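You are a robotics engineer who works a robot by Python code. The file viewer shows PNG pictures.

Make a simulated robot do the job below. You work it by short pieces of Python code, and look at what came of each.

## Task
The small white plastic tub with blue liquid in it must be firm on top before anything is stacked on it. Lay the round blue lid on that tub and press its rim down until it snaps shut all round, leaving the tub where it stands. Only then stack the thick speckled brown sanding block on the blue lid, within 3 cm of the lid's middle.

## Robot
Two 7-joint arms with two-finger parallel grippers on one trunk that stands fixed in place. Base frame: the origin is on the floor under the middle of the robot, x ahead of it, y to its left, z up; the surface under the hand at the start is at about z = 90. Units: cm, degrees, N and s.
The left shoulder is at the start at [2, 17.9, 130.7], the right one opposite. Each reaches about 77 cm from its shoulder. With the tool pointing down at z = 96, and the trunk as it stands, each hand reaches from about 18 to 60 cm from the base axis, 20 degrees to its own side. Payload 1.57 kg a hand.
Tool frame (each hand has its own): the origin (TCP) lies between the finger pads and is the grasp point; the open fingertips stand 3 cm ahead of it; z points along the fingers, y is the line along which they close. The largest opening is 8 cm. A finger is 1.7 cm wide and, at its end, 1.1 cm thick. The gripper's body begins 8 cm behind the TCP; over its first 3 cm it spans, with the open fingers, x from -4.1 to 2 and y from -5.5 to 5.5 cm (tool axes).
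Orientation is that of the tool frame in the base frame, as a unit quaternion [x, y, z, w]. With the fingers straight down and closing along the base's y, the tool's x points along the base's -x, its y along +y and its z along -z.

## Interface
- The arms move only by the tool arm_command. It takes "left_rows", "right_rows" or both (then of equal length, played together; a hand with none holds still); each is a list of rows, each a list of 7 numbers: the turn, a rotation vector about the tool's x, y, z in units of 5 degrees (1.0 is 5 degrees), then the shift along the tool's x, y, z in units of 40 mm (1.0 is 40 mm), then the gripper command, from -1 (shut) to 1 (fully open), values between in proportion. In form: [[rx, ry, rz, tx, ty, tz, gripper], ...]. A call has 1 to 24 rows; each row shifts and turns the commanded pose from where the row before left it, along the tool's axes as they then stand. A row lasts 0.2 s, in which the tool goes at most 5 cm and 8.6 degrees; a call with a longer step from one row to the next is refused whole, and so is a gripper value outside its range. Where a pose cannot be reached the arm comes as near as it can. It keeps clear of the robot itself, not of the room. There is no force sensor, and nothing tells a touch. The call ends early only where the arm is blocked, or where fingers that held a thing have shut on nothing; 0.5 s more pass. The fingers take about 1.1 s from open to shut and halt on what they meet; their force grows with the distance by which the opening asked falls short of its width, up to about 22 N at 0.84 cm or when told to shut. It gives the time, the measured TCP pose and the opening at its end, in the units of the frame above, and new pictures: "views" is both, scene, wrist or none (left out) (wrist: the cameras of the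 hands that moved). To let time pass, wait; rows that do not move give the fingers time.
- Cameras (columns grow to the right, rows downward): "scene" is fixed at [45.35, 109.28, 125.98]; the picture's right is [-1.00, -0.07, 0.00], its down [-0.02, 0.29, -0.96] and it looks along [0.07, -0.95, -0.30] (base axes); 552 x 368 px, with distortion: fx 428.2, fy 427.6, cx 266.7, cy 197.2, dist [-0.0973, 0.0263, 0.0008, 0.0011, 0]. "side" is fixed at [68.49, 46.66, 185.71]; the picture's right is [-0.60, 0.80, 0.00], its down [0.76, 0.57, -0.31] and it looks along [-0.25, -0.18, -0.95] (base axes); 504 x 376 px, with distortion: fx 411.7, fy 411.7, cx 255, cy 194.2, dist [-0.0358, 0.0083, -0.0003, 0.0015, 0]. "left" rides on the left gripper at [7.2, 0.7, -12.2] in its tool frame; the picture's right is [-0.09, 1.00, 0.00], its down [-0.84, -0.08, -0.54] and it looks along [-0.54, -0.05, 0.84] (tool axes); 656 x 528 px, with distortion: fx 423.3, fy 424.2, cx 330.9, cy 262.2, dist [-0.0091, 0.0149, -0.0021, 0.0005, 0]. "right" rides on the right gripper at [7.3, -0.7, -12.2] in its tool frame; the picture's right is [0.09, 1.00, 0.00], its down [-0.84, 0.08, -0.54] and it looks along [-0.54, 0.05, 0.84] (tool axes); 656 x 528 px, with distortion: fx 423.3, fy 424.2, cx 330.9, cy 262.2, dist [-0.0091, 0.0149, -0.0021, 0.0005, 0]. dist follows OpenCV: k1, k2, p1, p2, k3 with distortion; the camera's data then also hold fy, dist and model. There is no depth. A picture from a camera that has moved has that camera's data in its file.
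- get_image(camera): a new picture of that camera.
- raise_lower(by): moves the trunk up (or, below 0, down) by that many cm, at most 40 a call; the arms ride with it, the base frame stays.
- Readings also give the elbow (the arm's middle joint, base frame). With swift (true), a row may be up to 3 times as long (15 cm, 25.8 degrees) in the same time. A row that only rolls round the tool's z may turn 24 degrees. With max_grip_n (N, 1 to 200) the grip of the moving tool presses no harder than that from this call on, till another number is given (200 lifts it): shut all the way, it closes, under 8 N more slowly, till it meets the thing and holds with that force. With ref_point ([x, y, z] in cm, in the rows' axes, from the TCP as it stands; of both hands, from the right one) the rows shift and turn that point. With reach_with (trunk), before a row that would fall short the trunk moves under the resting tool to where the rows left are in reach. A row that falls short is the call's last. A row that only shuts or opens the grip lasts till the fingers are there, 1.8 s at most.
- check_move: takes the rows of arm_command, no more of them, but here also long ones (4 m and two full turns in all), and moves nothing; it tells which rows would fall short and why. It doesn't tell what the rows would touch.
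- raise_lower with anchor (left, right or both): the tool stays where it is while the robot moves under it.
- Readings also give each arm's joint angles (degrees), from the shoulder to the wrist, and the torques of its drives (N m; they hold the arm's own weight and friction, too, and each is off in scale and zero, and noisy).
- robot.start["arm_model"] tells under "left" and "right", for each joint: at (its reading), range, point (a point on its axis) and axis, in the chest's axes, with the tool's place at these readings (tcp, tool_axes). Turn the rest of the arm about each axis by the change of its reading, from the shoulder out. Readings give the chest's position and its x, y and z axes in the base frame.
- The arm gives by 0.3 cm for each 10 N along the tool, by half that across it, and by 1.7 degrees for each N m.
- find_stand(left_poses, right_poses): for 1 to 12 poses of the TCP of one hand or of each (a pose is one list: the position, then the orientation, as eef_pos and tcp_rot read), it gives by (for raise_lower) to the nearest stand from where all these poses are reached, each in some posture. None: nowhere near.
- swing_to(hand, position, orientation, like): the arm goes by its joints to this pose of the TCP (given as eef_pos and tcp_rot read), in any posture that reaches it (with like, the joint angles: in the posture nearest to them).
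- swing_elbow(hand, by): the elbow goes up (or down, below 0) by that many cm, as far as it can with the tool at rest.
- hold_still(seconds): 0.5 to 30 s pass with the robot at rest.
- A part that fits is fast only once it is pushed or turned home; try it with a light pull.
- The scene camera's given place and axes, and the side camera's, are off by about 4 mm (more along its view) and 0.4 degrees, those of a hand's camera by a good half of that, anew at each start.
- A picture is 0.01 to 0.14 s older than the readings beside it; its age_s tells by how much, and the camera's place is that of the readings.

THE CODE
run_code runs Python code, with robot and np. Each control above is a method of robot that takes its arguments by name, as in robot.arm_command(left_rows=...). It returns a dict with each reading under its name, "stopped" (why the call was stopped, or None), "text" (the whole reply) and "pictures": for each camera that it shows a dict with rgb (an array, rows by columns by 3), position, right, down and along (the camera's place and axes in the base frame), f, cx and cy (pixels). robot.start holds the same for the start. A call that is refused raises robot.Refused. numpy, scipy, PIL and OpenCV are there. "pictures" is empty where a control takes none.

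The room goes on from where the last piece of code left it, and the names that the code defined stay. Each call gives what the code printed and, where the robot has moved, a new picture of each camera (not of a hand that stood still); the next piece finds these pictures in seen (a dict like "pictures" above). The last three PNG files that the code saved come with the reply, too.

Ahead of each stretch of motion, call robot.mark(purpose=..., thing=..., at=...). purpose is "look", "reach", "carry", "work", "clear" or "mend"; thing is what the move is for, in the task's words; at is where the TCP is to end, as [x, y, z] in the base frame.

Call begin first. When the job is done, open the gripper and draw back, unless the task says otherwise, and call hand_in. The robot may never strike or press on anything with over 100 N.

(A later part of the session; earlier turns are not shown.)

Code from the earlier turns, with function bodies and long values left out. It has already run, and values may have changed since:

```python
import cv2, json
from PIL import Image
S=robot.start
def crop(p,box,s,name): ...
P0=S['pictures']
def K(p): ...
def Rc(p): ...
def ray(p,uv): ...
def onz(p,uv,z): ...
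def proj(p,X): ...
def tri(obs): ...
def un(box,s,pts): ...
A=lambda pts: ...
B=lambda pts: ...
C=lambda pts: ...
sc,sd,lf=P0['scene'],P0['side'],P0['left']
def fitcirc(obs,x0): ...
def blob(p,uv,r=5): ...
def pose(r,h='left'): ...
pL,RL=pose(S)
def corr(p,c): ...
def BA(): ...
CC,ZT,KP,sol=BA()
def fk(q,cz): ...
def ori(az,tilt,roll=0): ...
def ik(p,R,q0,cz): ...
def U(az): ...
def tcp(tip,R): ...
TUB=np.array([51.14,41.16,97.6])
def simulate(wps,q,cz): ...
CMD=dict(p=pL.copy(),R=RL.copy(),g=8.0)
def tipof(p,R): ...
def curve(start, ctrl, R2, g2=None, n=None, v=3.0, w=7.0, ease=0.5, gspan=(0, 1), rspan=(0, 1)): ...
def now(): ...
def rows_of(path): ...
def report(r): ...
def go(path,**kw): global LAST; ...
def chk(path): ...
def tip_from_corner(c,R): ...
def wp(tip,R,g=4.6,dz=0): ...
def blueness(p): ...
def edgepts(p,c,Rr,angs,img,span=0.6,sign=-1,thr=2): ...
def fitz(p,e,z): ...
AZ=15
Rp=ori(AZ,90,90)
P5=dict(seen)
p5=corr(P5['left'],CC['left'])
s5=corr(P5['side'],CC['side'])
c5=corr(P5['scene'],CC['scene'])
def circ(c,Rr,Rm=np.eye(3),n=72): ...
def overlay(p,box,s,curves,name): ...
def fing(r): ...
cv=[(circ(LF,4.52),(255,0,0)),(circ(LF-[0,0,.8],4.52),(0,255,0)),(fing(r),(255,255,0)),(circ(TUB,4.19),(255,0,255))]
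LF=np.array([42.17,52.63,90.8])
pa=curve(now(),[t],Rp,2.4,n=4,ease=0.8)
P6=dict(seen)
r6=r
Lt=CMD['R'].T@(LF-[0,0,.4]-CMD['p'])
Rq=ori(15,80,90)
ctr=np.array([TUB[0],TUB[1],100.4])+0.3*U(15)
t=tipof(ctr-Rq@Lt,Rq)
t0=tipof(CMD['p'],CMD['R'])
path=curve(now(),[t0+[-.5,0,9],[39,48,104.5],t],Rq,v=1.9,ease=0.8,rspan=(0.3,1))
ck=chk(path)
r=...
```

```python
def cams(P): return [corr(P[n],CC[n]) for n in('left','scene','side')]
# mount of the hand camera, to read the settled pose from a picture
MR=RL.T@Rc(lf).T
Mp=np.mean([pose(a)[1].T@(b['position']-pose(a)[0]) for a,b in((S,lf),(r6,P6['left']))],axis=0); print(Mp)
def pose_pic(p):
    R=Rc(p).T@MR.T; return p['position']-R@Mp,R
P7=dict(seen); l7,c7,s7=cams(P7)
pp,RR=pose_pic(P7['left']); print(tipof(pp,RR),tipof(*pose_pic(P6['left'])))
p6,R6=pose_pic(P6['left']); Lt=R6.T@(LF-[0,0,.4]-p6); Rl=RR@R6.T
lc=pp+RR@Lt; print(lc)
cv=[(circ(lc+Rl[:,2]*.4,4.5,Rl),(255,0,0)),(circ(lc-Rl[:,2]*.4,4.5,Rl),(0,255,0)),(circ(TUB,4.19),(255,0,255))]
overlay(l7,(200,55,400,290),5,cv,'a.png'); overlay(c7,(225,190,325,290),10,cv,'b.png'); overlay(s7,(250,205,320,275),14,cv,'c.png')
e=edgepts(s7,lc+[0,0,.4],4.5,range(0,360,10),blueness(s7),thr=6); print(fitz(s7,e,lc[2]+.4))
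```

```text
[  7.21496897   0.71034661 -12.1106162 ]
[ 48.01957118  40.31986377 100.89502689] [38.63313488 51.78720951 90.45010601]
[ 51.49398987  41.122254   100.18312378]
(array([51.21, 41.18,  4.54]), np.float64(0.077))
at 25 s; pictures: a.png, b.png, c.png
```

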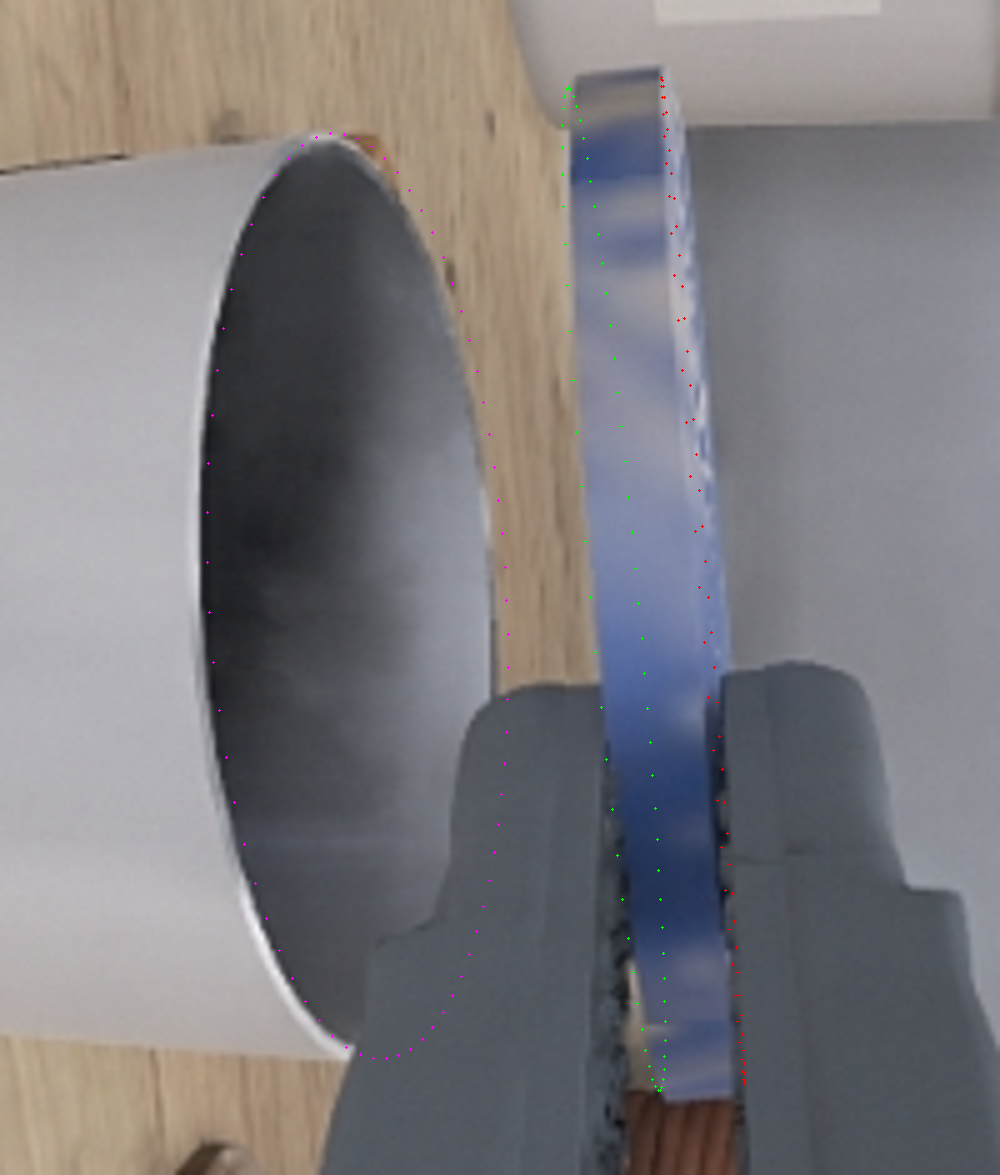

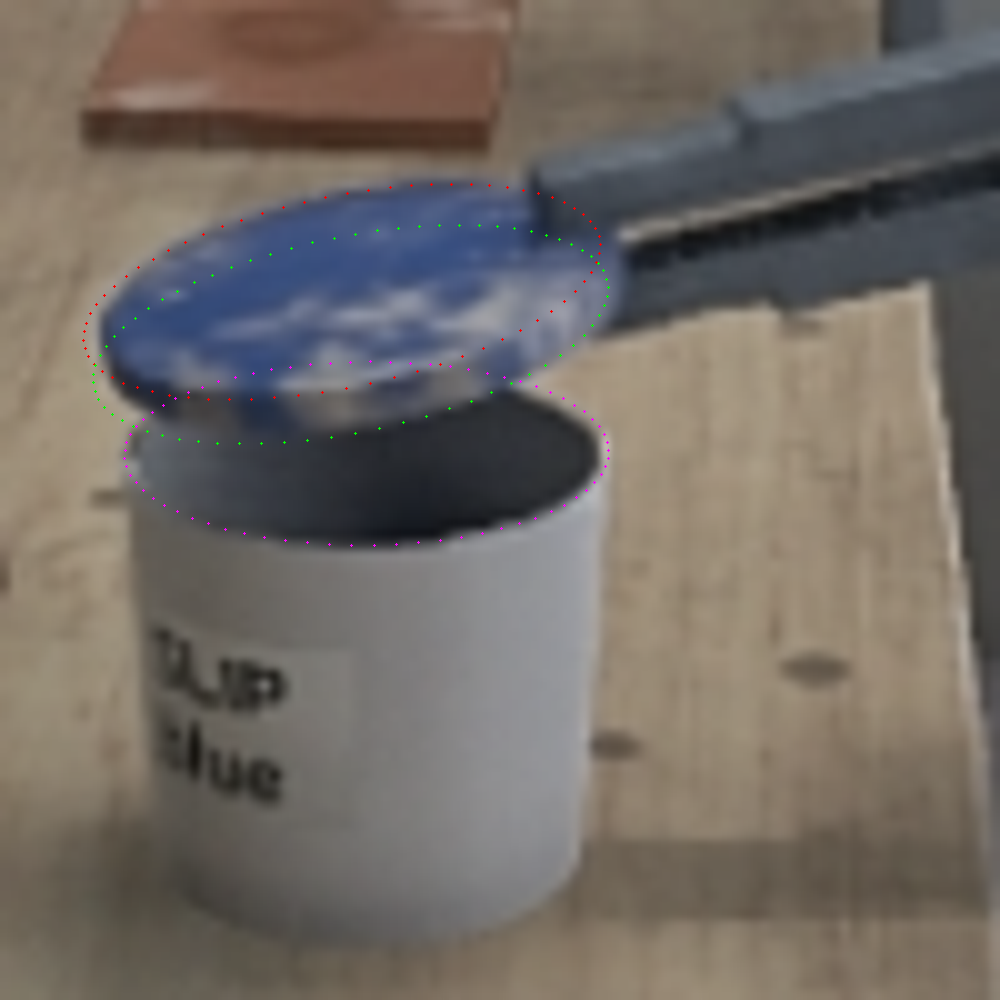

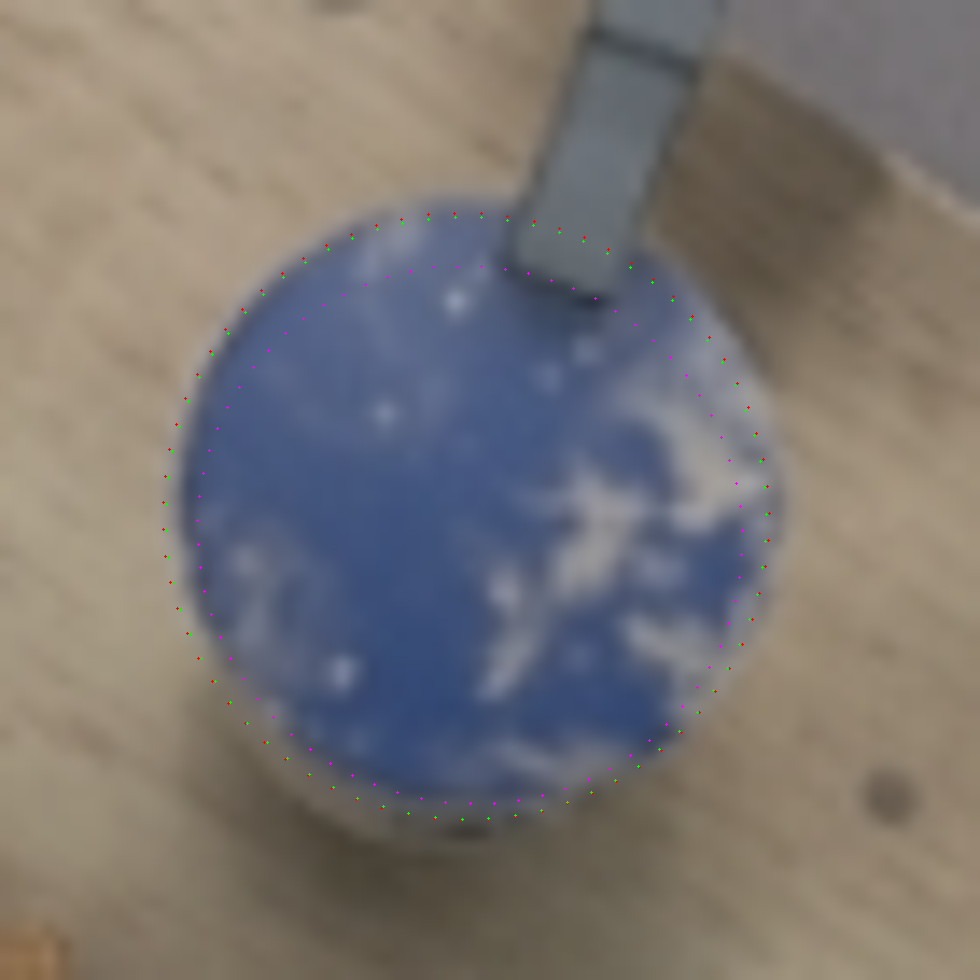

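```python
TUB=np.array([51.11,41.17,97.52])
lc=np.array([51.19,41.19,100.24]); Lt=RR.T@(lc-pp); print(Lt)
CMD['p'],CMD['R']=pp,RR
Rq=ori(15,77,90)
ctr=np.array([TUB[0],TUB[1],98.38])+0.33*U(15)
t=tipof(ctr-Rq@Lt,Rq)
path=curve(now(),[t+[0,0,1.2]+0.25*U(15),t],Rq,n=7,ease=0.9)
robot.mark(purpose='carry',thing='round blue lid',at=list(map(float,path[-1][0])))
ck=chk(path)
if 'would fall short' not in ck['text']: r=go(path)
def snap(): return {n:robot.get_image(camera=n)['pictures'][n] for n in('left','scene','side')}
P8=snap(); l8,c8,s8=cams(P8); pp,RR=pose_pic(P8['left']); lc=pp+RR@Lt; Rl=RR@R6.T; print(lc,ctr)
cv=[(circ(lc+Rl[:,2]*.37,4.5,Rl),(255,0,0)),(circ(lc-Rl[:,2]*.37,4.5,Rl),(0,255,0)),(circ(TUB,4.19),(255,0,255))]
overlay(l8,(220,55,420,290),5,cv,'a.png'); overlay(c8,(225,195,325,295),10,cv,'b.png'); overlay(s8,(250,205,320,275),14,cv,'c.png')
```

```text
[ 0.02396381 -0.07092716  6.35144913]
every row is in reach
t 26.6 stop None tip [48.49 40.2  99.28] err [ 0.19 -0.2   0.07] [-0.13 -0.29 -0.18] gap 0.7 
 q [-18.7, 136.0, -20.8, 129.3, 163.2, 54.9, -115.6] tq [6.42, 6.4, 2.22, -1.14, -0.33, 0.71, 0.05] chest [-0.1, -0.05, 108.57]
[51.49118437 41.17026497 98.56076716] [51.42875552 41.25541028 98.38      ]
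at 27 s; pictures: scene, left, side, a.png, b.png, c.png
```

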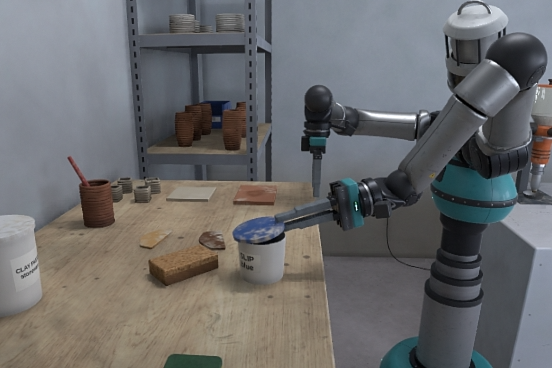

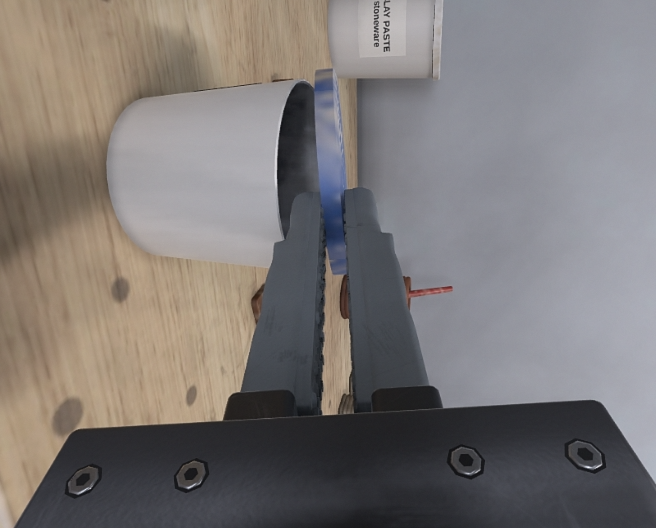

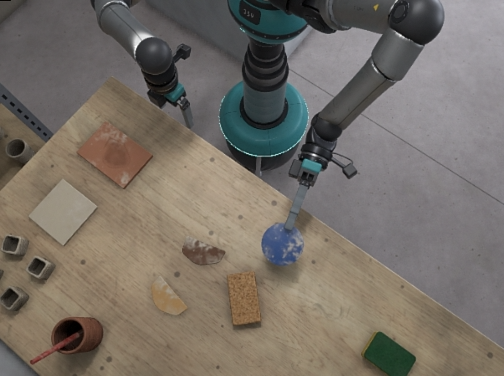

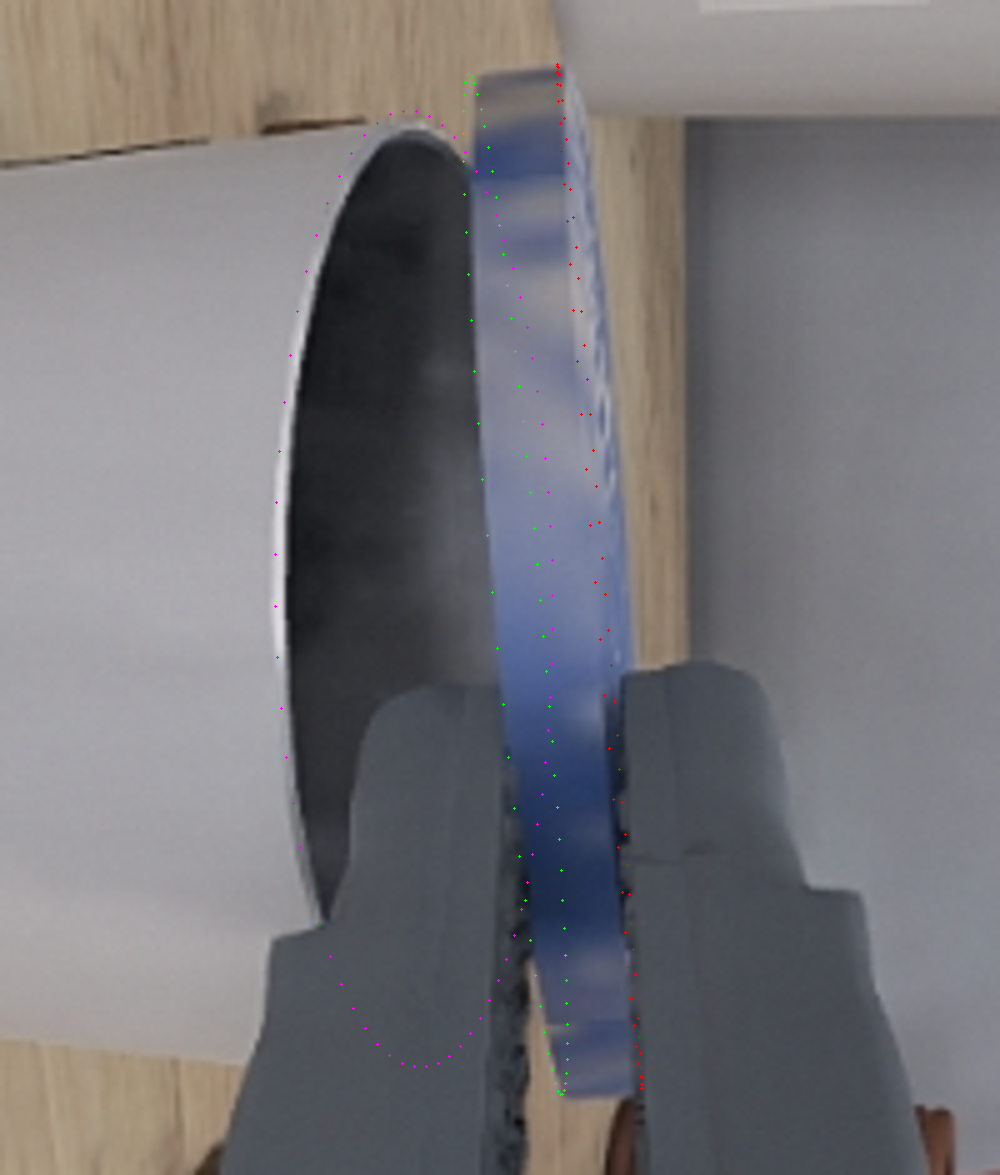

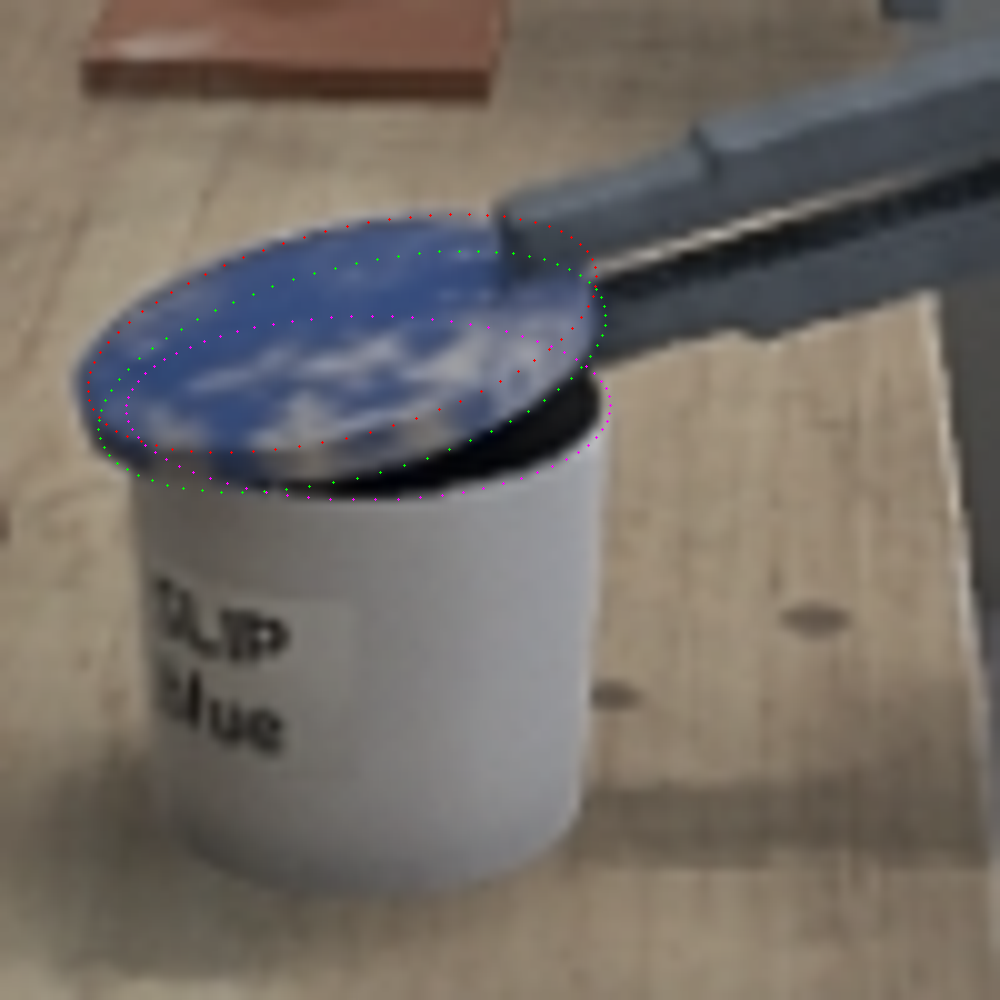

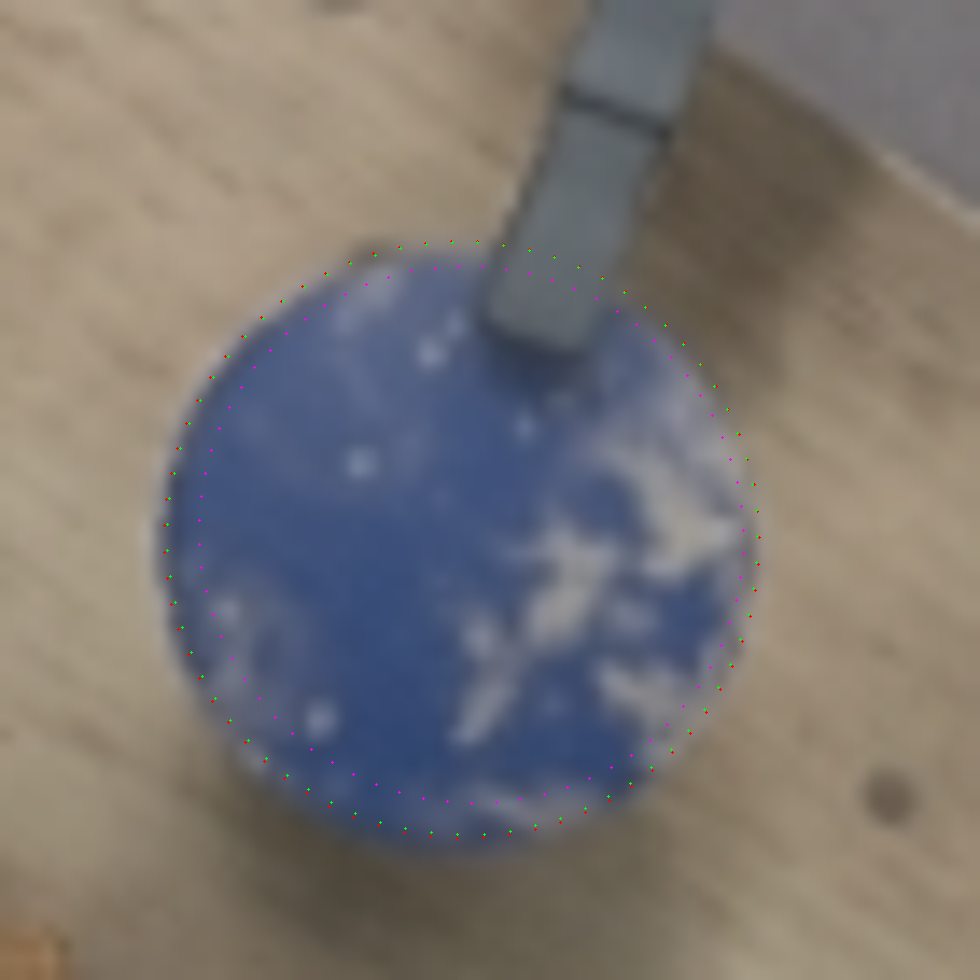

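```python
t=tipof(CMD['p'],CMD['R'])-0.42*U(15)+0.08*U(105)+[0,0,-0.14]
r=go(curve(now(),[t],Rq,n=3))
P9=snap(); l9,c9,s9=cams(P9); pp,RR=pose_pic(P9['left']); print(pp+RR@Lt); Rl=RR@R6.T
lc=np.array([TUB[0],TUB[1],98.38])+0.12*U(15)
cv=[(circ(lc+Rl[:,2]*.37,4.5,Rl),(255,0,0)),(circ(lc-Rl[:,2]*.37,4.5,Rl),(0,255,0)),(circ(TUB,4.19),(255,0,255))]
overlay(l9,(220,55,420,290),5,cv,'a.png'); overlay(c9,(225,195,325,295),10,cv,'b.png'); overlay(s9,(250,205,320,275),14,cv,'c.png')
```

```text
t 27.5 stop None tip [48.05 40.41 99.1 ] err [0.18 0.05 0.04] [-0.04 -0.55 -0.24] gap 0.71 
 q [-18.5, 135.6, -21.5, 130.0, 162.5, 55.8, -115.7] tq [5.49, 6.3, 1.92, -0.75, -0.2, 0.38, 0.01] chest [-0.12, -0.06, 108.57]
[51.12740267 41.14449196 98.26868788]
at 28 s; pictures: scene, left, side, a.png, b.png, c.png
```

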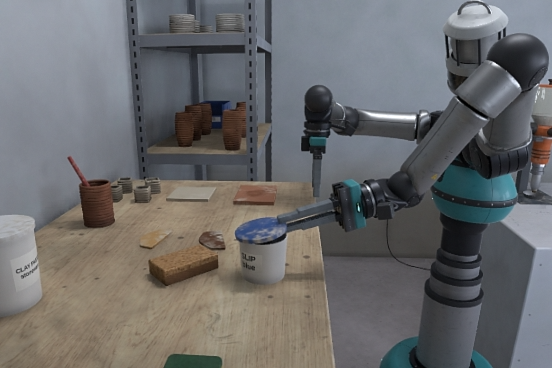

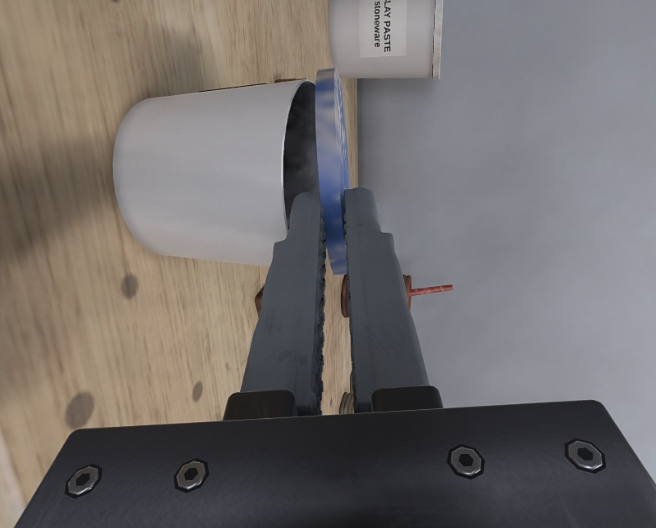

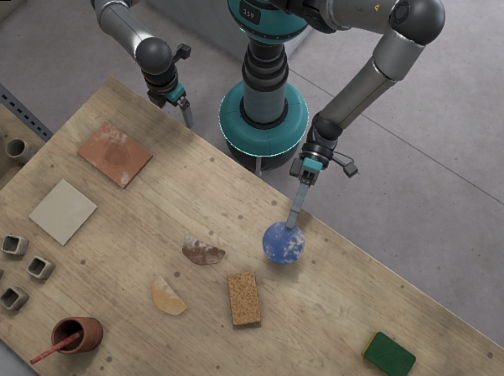

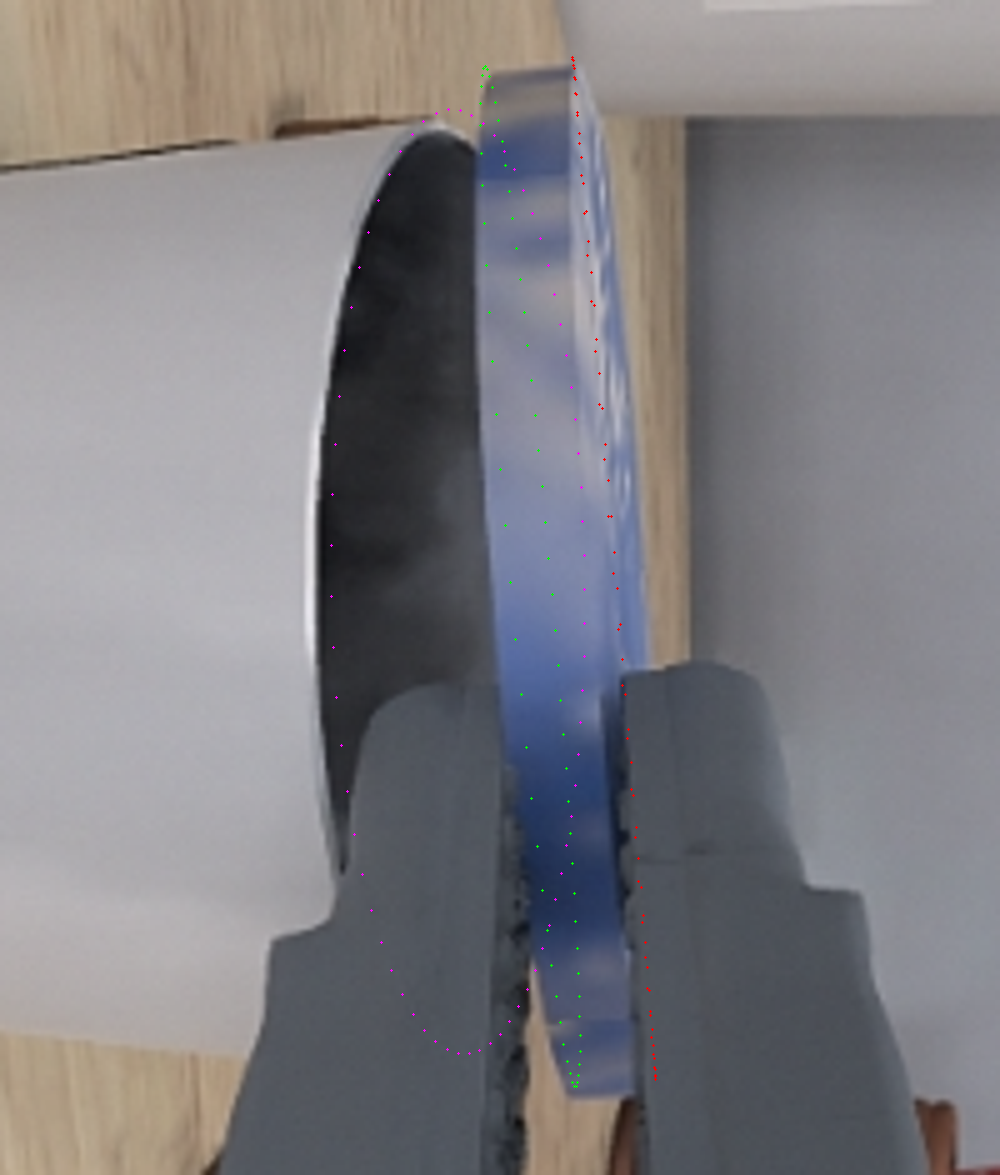

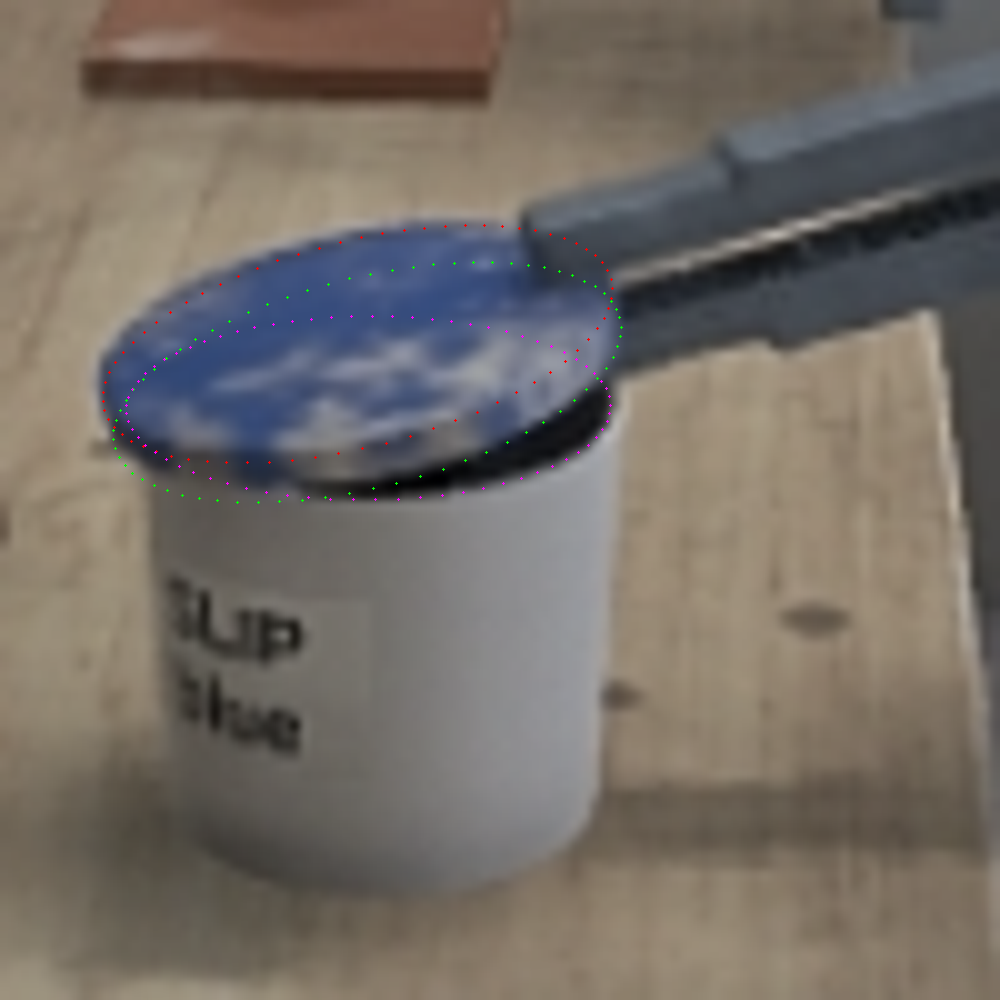

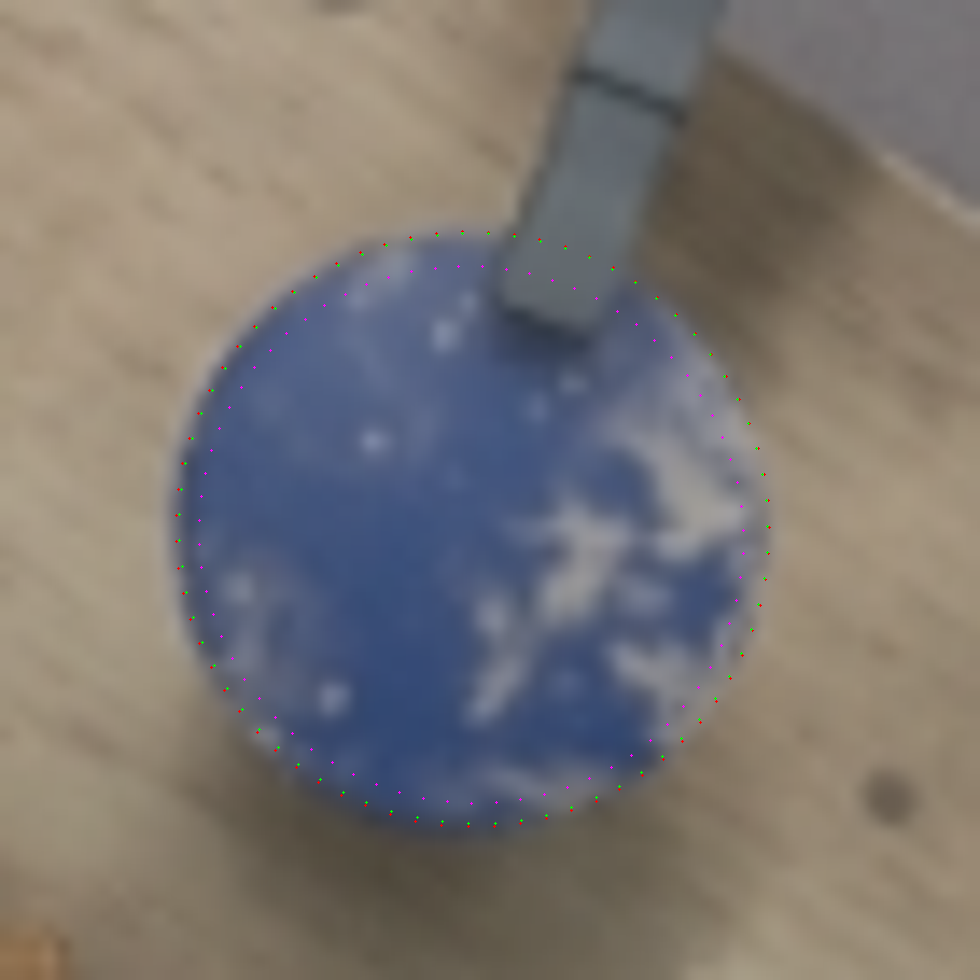

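```python
t=tipof(CMD['p'],CMD['R'])+[0,0,0.27]
pa=curve(now(),[t],Rq,n=1); pa+=curve(pa[-1],[t-0.36*U(15)],Rq,n=3)
r=go(pa)
P10=snap(); l10,c10,s10=cams(P10); pp,RR=pose_pic(P10['left']); print(pp+RR@Lt); Rl=RR@R6.T
def strip(Ps,n,box,s,name):
    ims=[np.array(Image.fromarray(P[n]['rgb']).crop(box).resize(((box[2]-box[0])*s,(box[3]-box[1])*s),Image.BICUBIC)) for P in Ps]
    Image.fromarray(np.vstack(ims) if ims[0].shape[1]>ims[0].shape[0] else np.hstack(ims)).save(name)
strip([P8,P9,P10],'scene',(225,212,305,252),10,'a.png'); strip([P8,P9,P10],'left',(260,55,360,285),5,'b.png')
def tubshift(P):
    a=cv2.cvtColor(P8['scene']['rgb'],cv2.COLOR_RGB2GRAY).astype(np.float32); b=cv2.cvtColor(P['scene']['rgb'],cv2.COLOR_RGB2GRAY).astype(np.float32)
    a=cv2.resize(a[252:273,241:258],None,fx=10,fy=10,interpolation=cv2.INTER_CUBIC); b=cv2.resize(b[244:281,229:270],None,fx=10,fy=10,interpolation=cv2.INTER_CUBIC)
    m=cv2.matchTemplate(b,a,cv2.TM_CCOEFF_NORMED); j,i=np.unravel_index(m.argmax(),m.shape); return round((i-120)/10*.172,2),round((j-80)/10*.172,2),round(float(m.max()),2)
print([tubshift(P) for P in (P0,P8,P9,P10)])
```

```text
t 28.7 stop None tip [47.57 40.22 99.41] err [ 0.05 -0.05  0.08] [-0.04 -0.33 -0.01] gap 0.71 
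 q [-17.2, 136.2, -22.4, 131.2, 162.7, 55.6, -115.6] tq [6.84, 7.49, 2.18, -1.11, -0.2, 0.81, 0.04] chest [-0.11, -0.05, 108.57]
[50.72270862 40.99297413 98.58548912]
[(np.float64(0.0), np.float64(0.0), 0.99), (np.float64(0.0), np.float64(0.0), 1.0), (np.float64(0.31), np.float64(0.02), 0.95), (np.float64(0.31), np.float64(0.0), 0.96)]
at 29 s; pictures: scene, left, side, a.png, b.png
```

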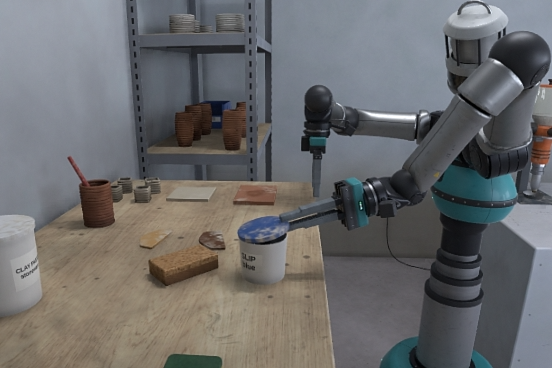

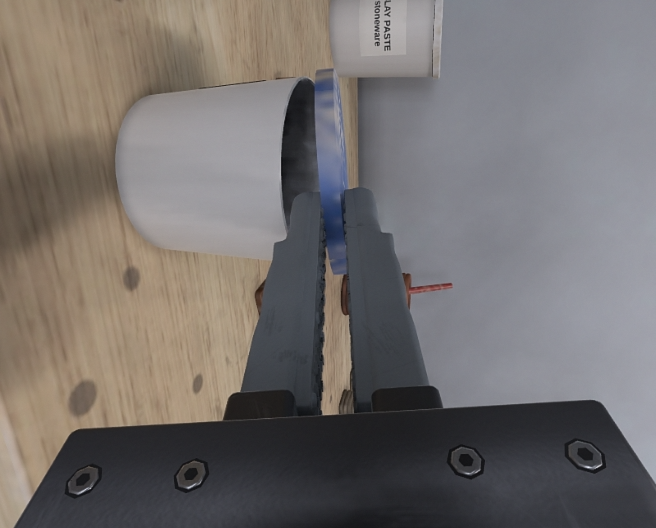

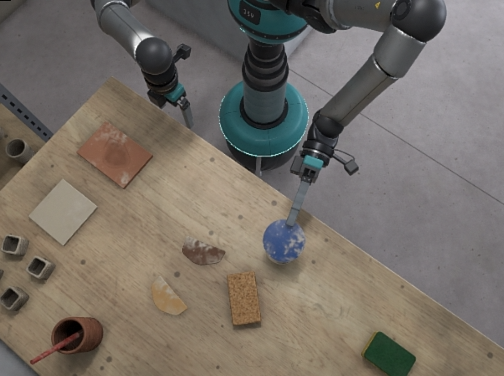

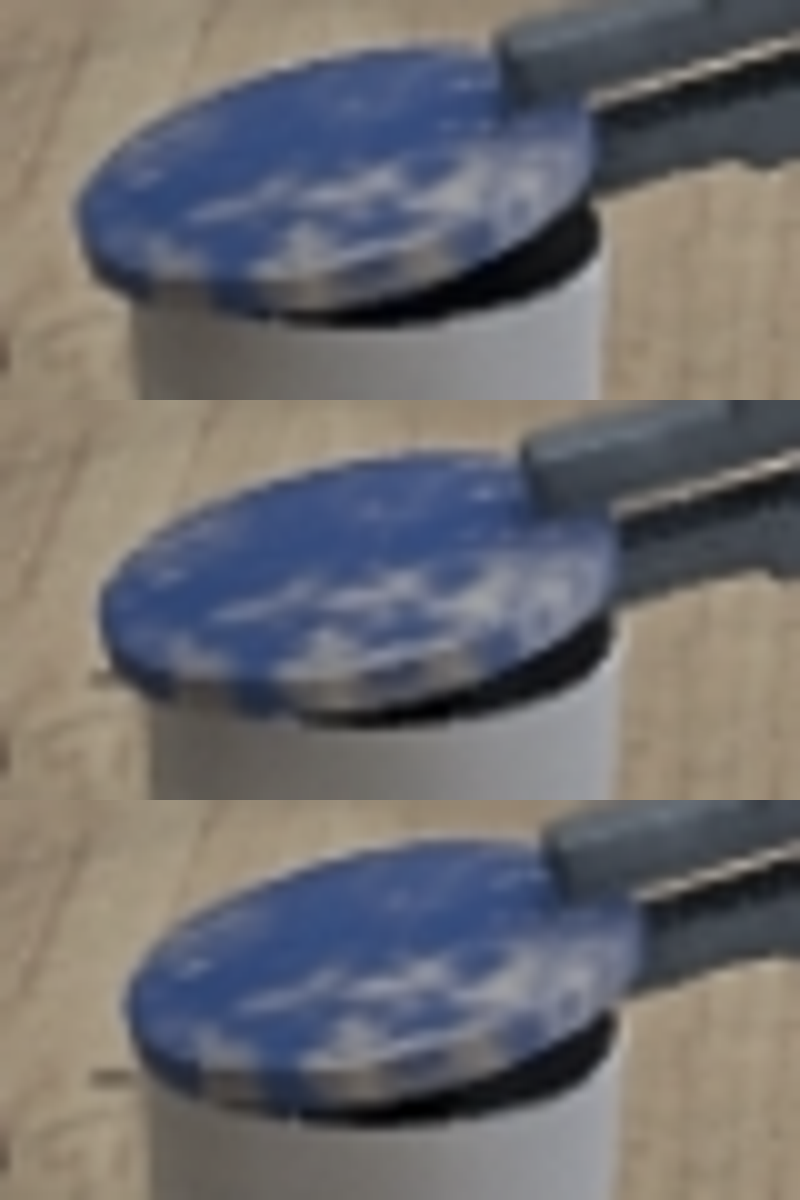

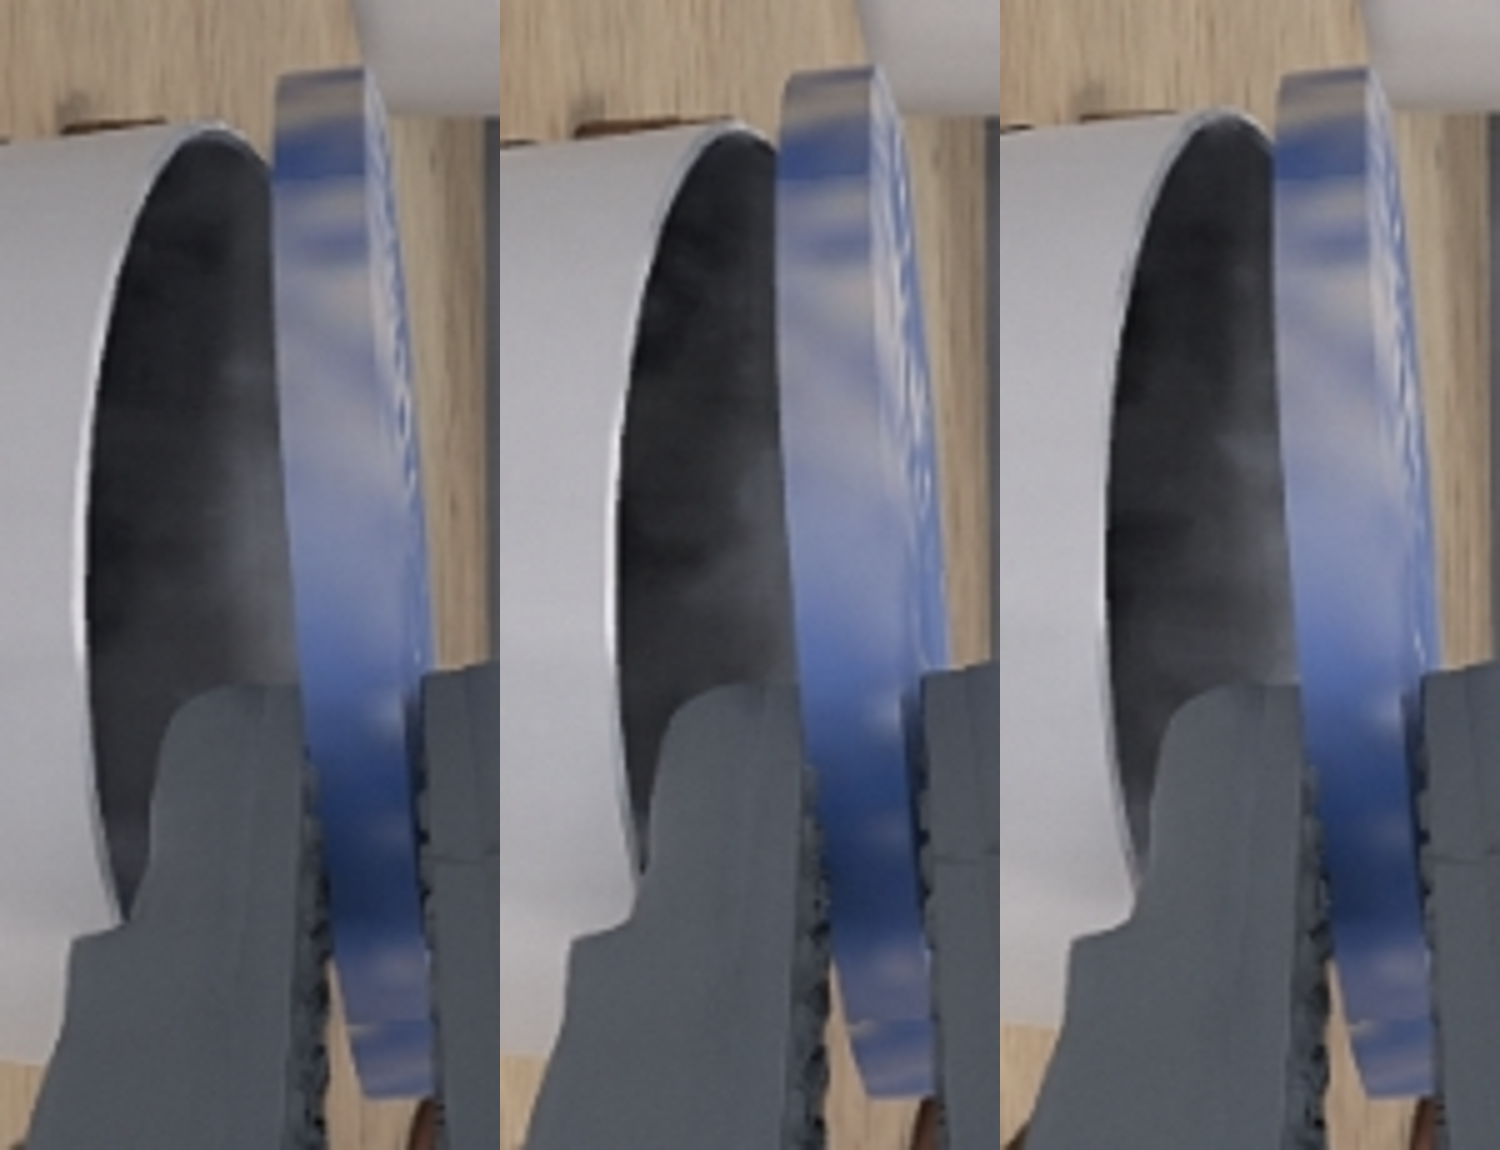

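```python
t=tipof(CMD['p'],CMD['R'])
pa=[(CMD['p'],CMD['R'],1.3)]; pa+=curve(pa[-1],[t-3.2*Rq[:,2]],Rq,n=2,ease=0)
robot.mark(purpose='clear',thing='round blue lid',at=list(map(float,pa[-1][0])))
r=go(pa)
P11=snap(); l11,c11,s11=cams(P11); print(tubshift(P11))
crop(P11['scene'],(225,205,325,295),10,'a.png'); crop(P11['left'],(220,45,400,285),5,'b.png'); crop(P11['side'],(250,205,320,275),12,'c.png')
```

```text
t 30.0 stop None tip [ 44.7   39.43 100.19] err [ 0.19 -0.03  0.13] [-0.12  0.14 -0.12] gap 1.32 
 q [-8.2, 135.0, -28.4, 137.8, 162.7, 55.6, -119.7] tq [5.95, 7.22, 2.6, -1.16, -0.44, 0.97, 0.02] chest [-0.09, -0.06, 108.52]
(np.float64(0.31), np.float64(0.0), 0.95)
at 30 s; pictures: scene, left, side, a.png, b.png, c.png
```

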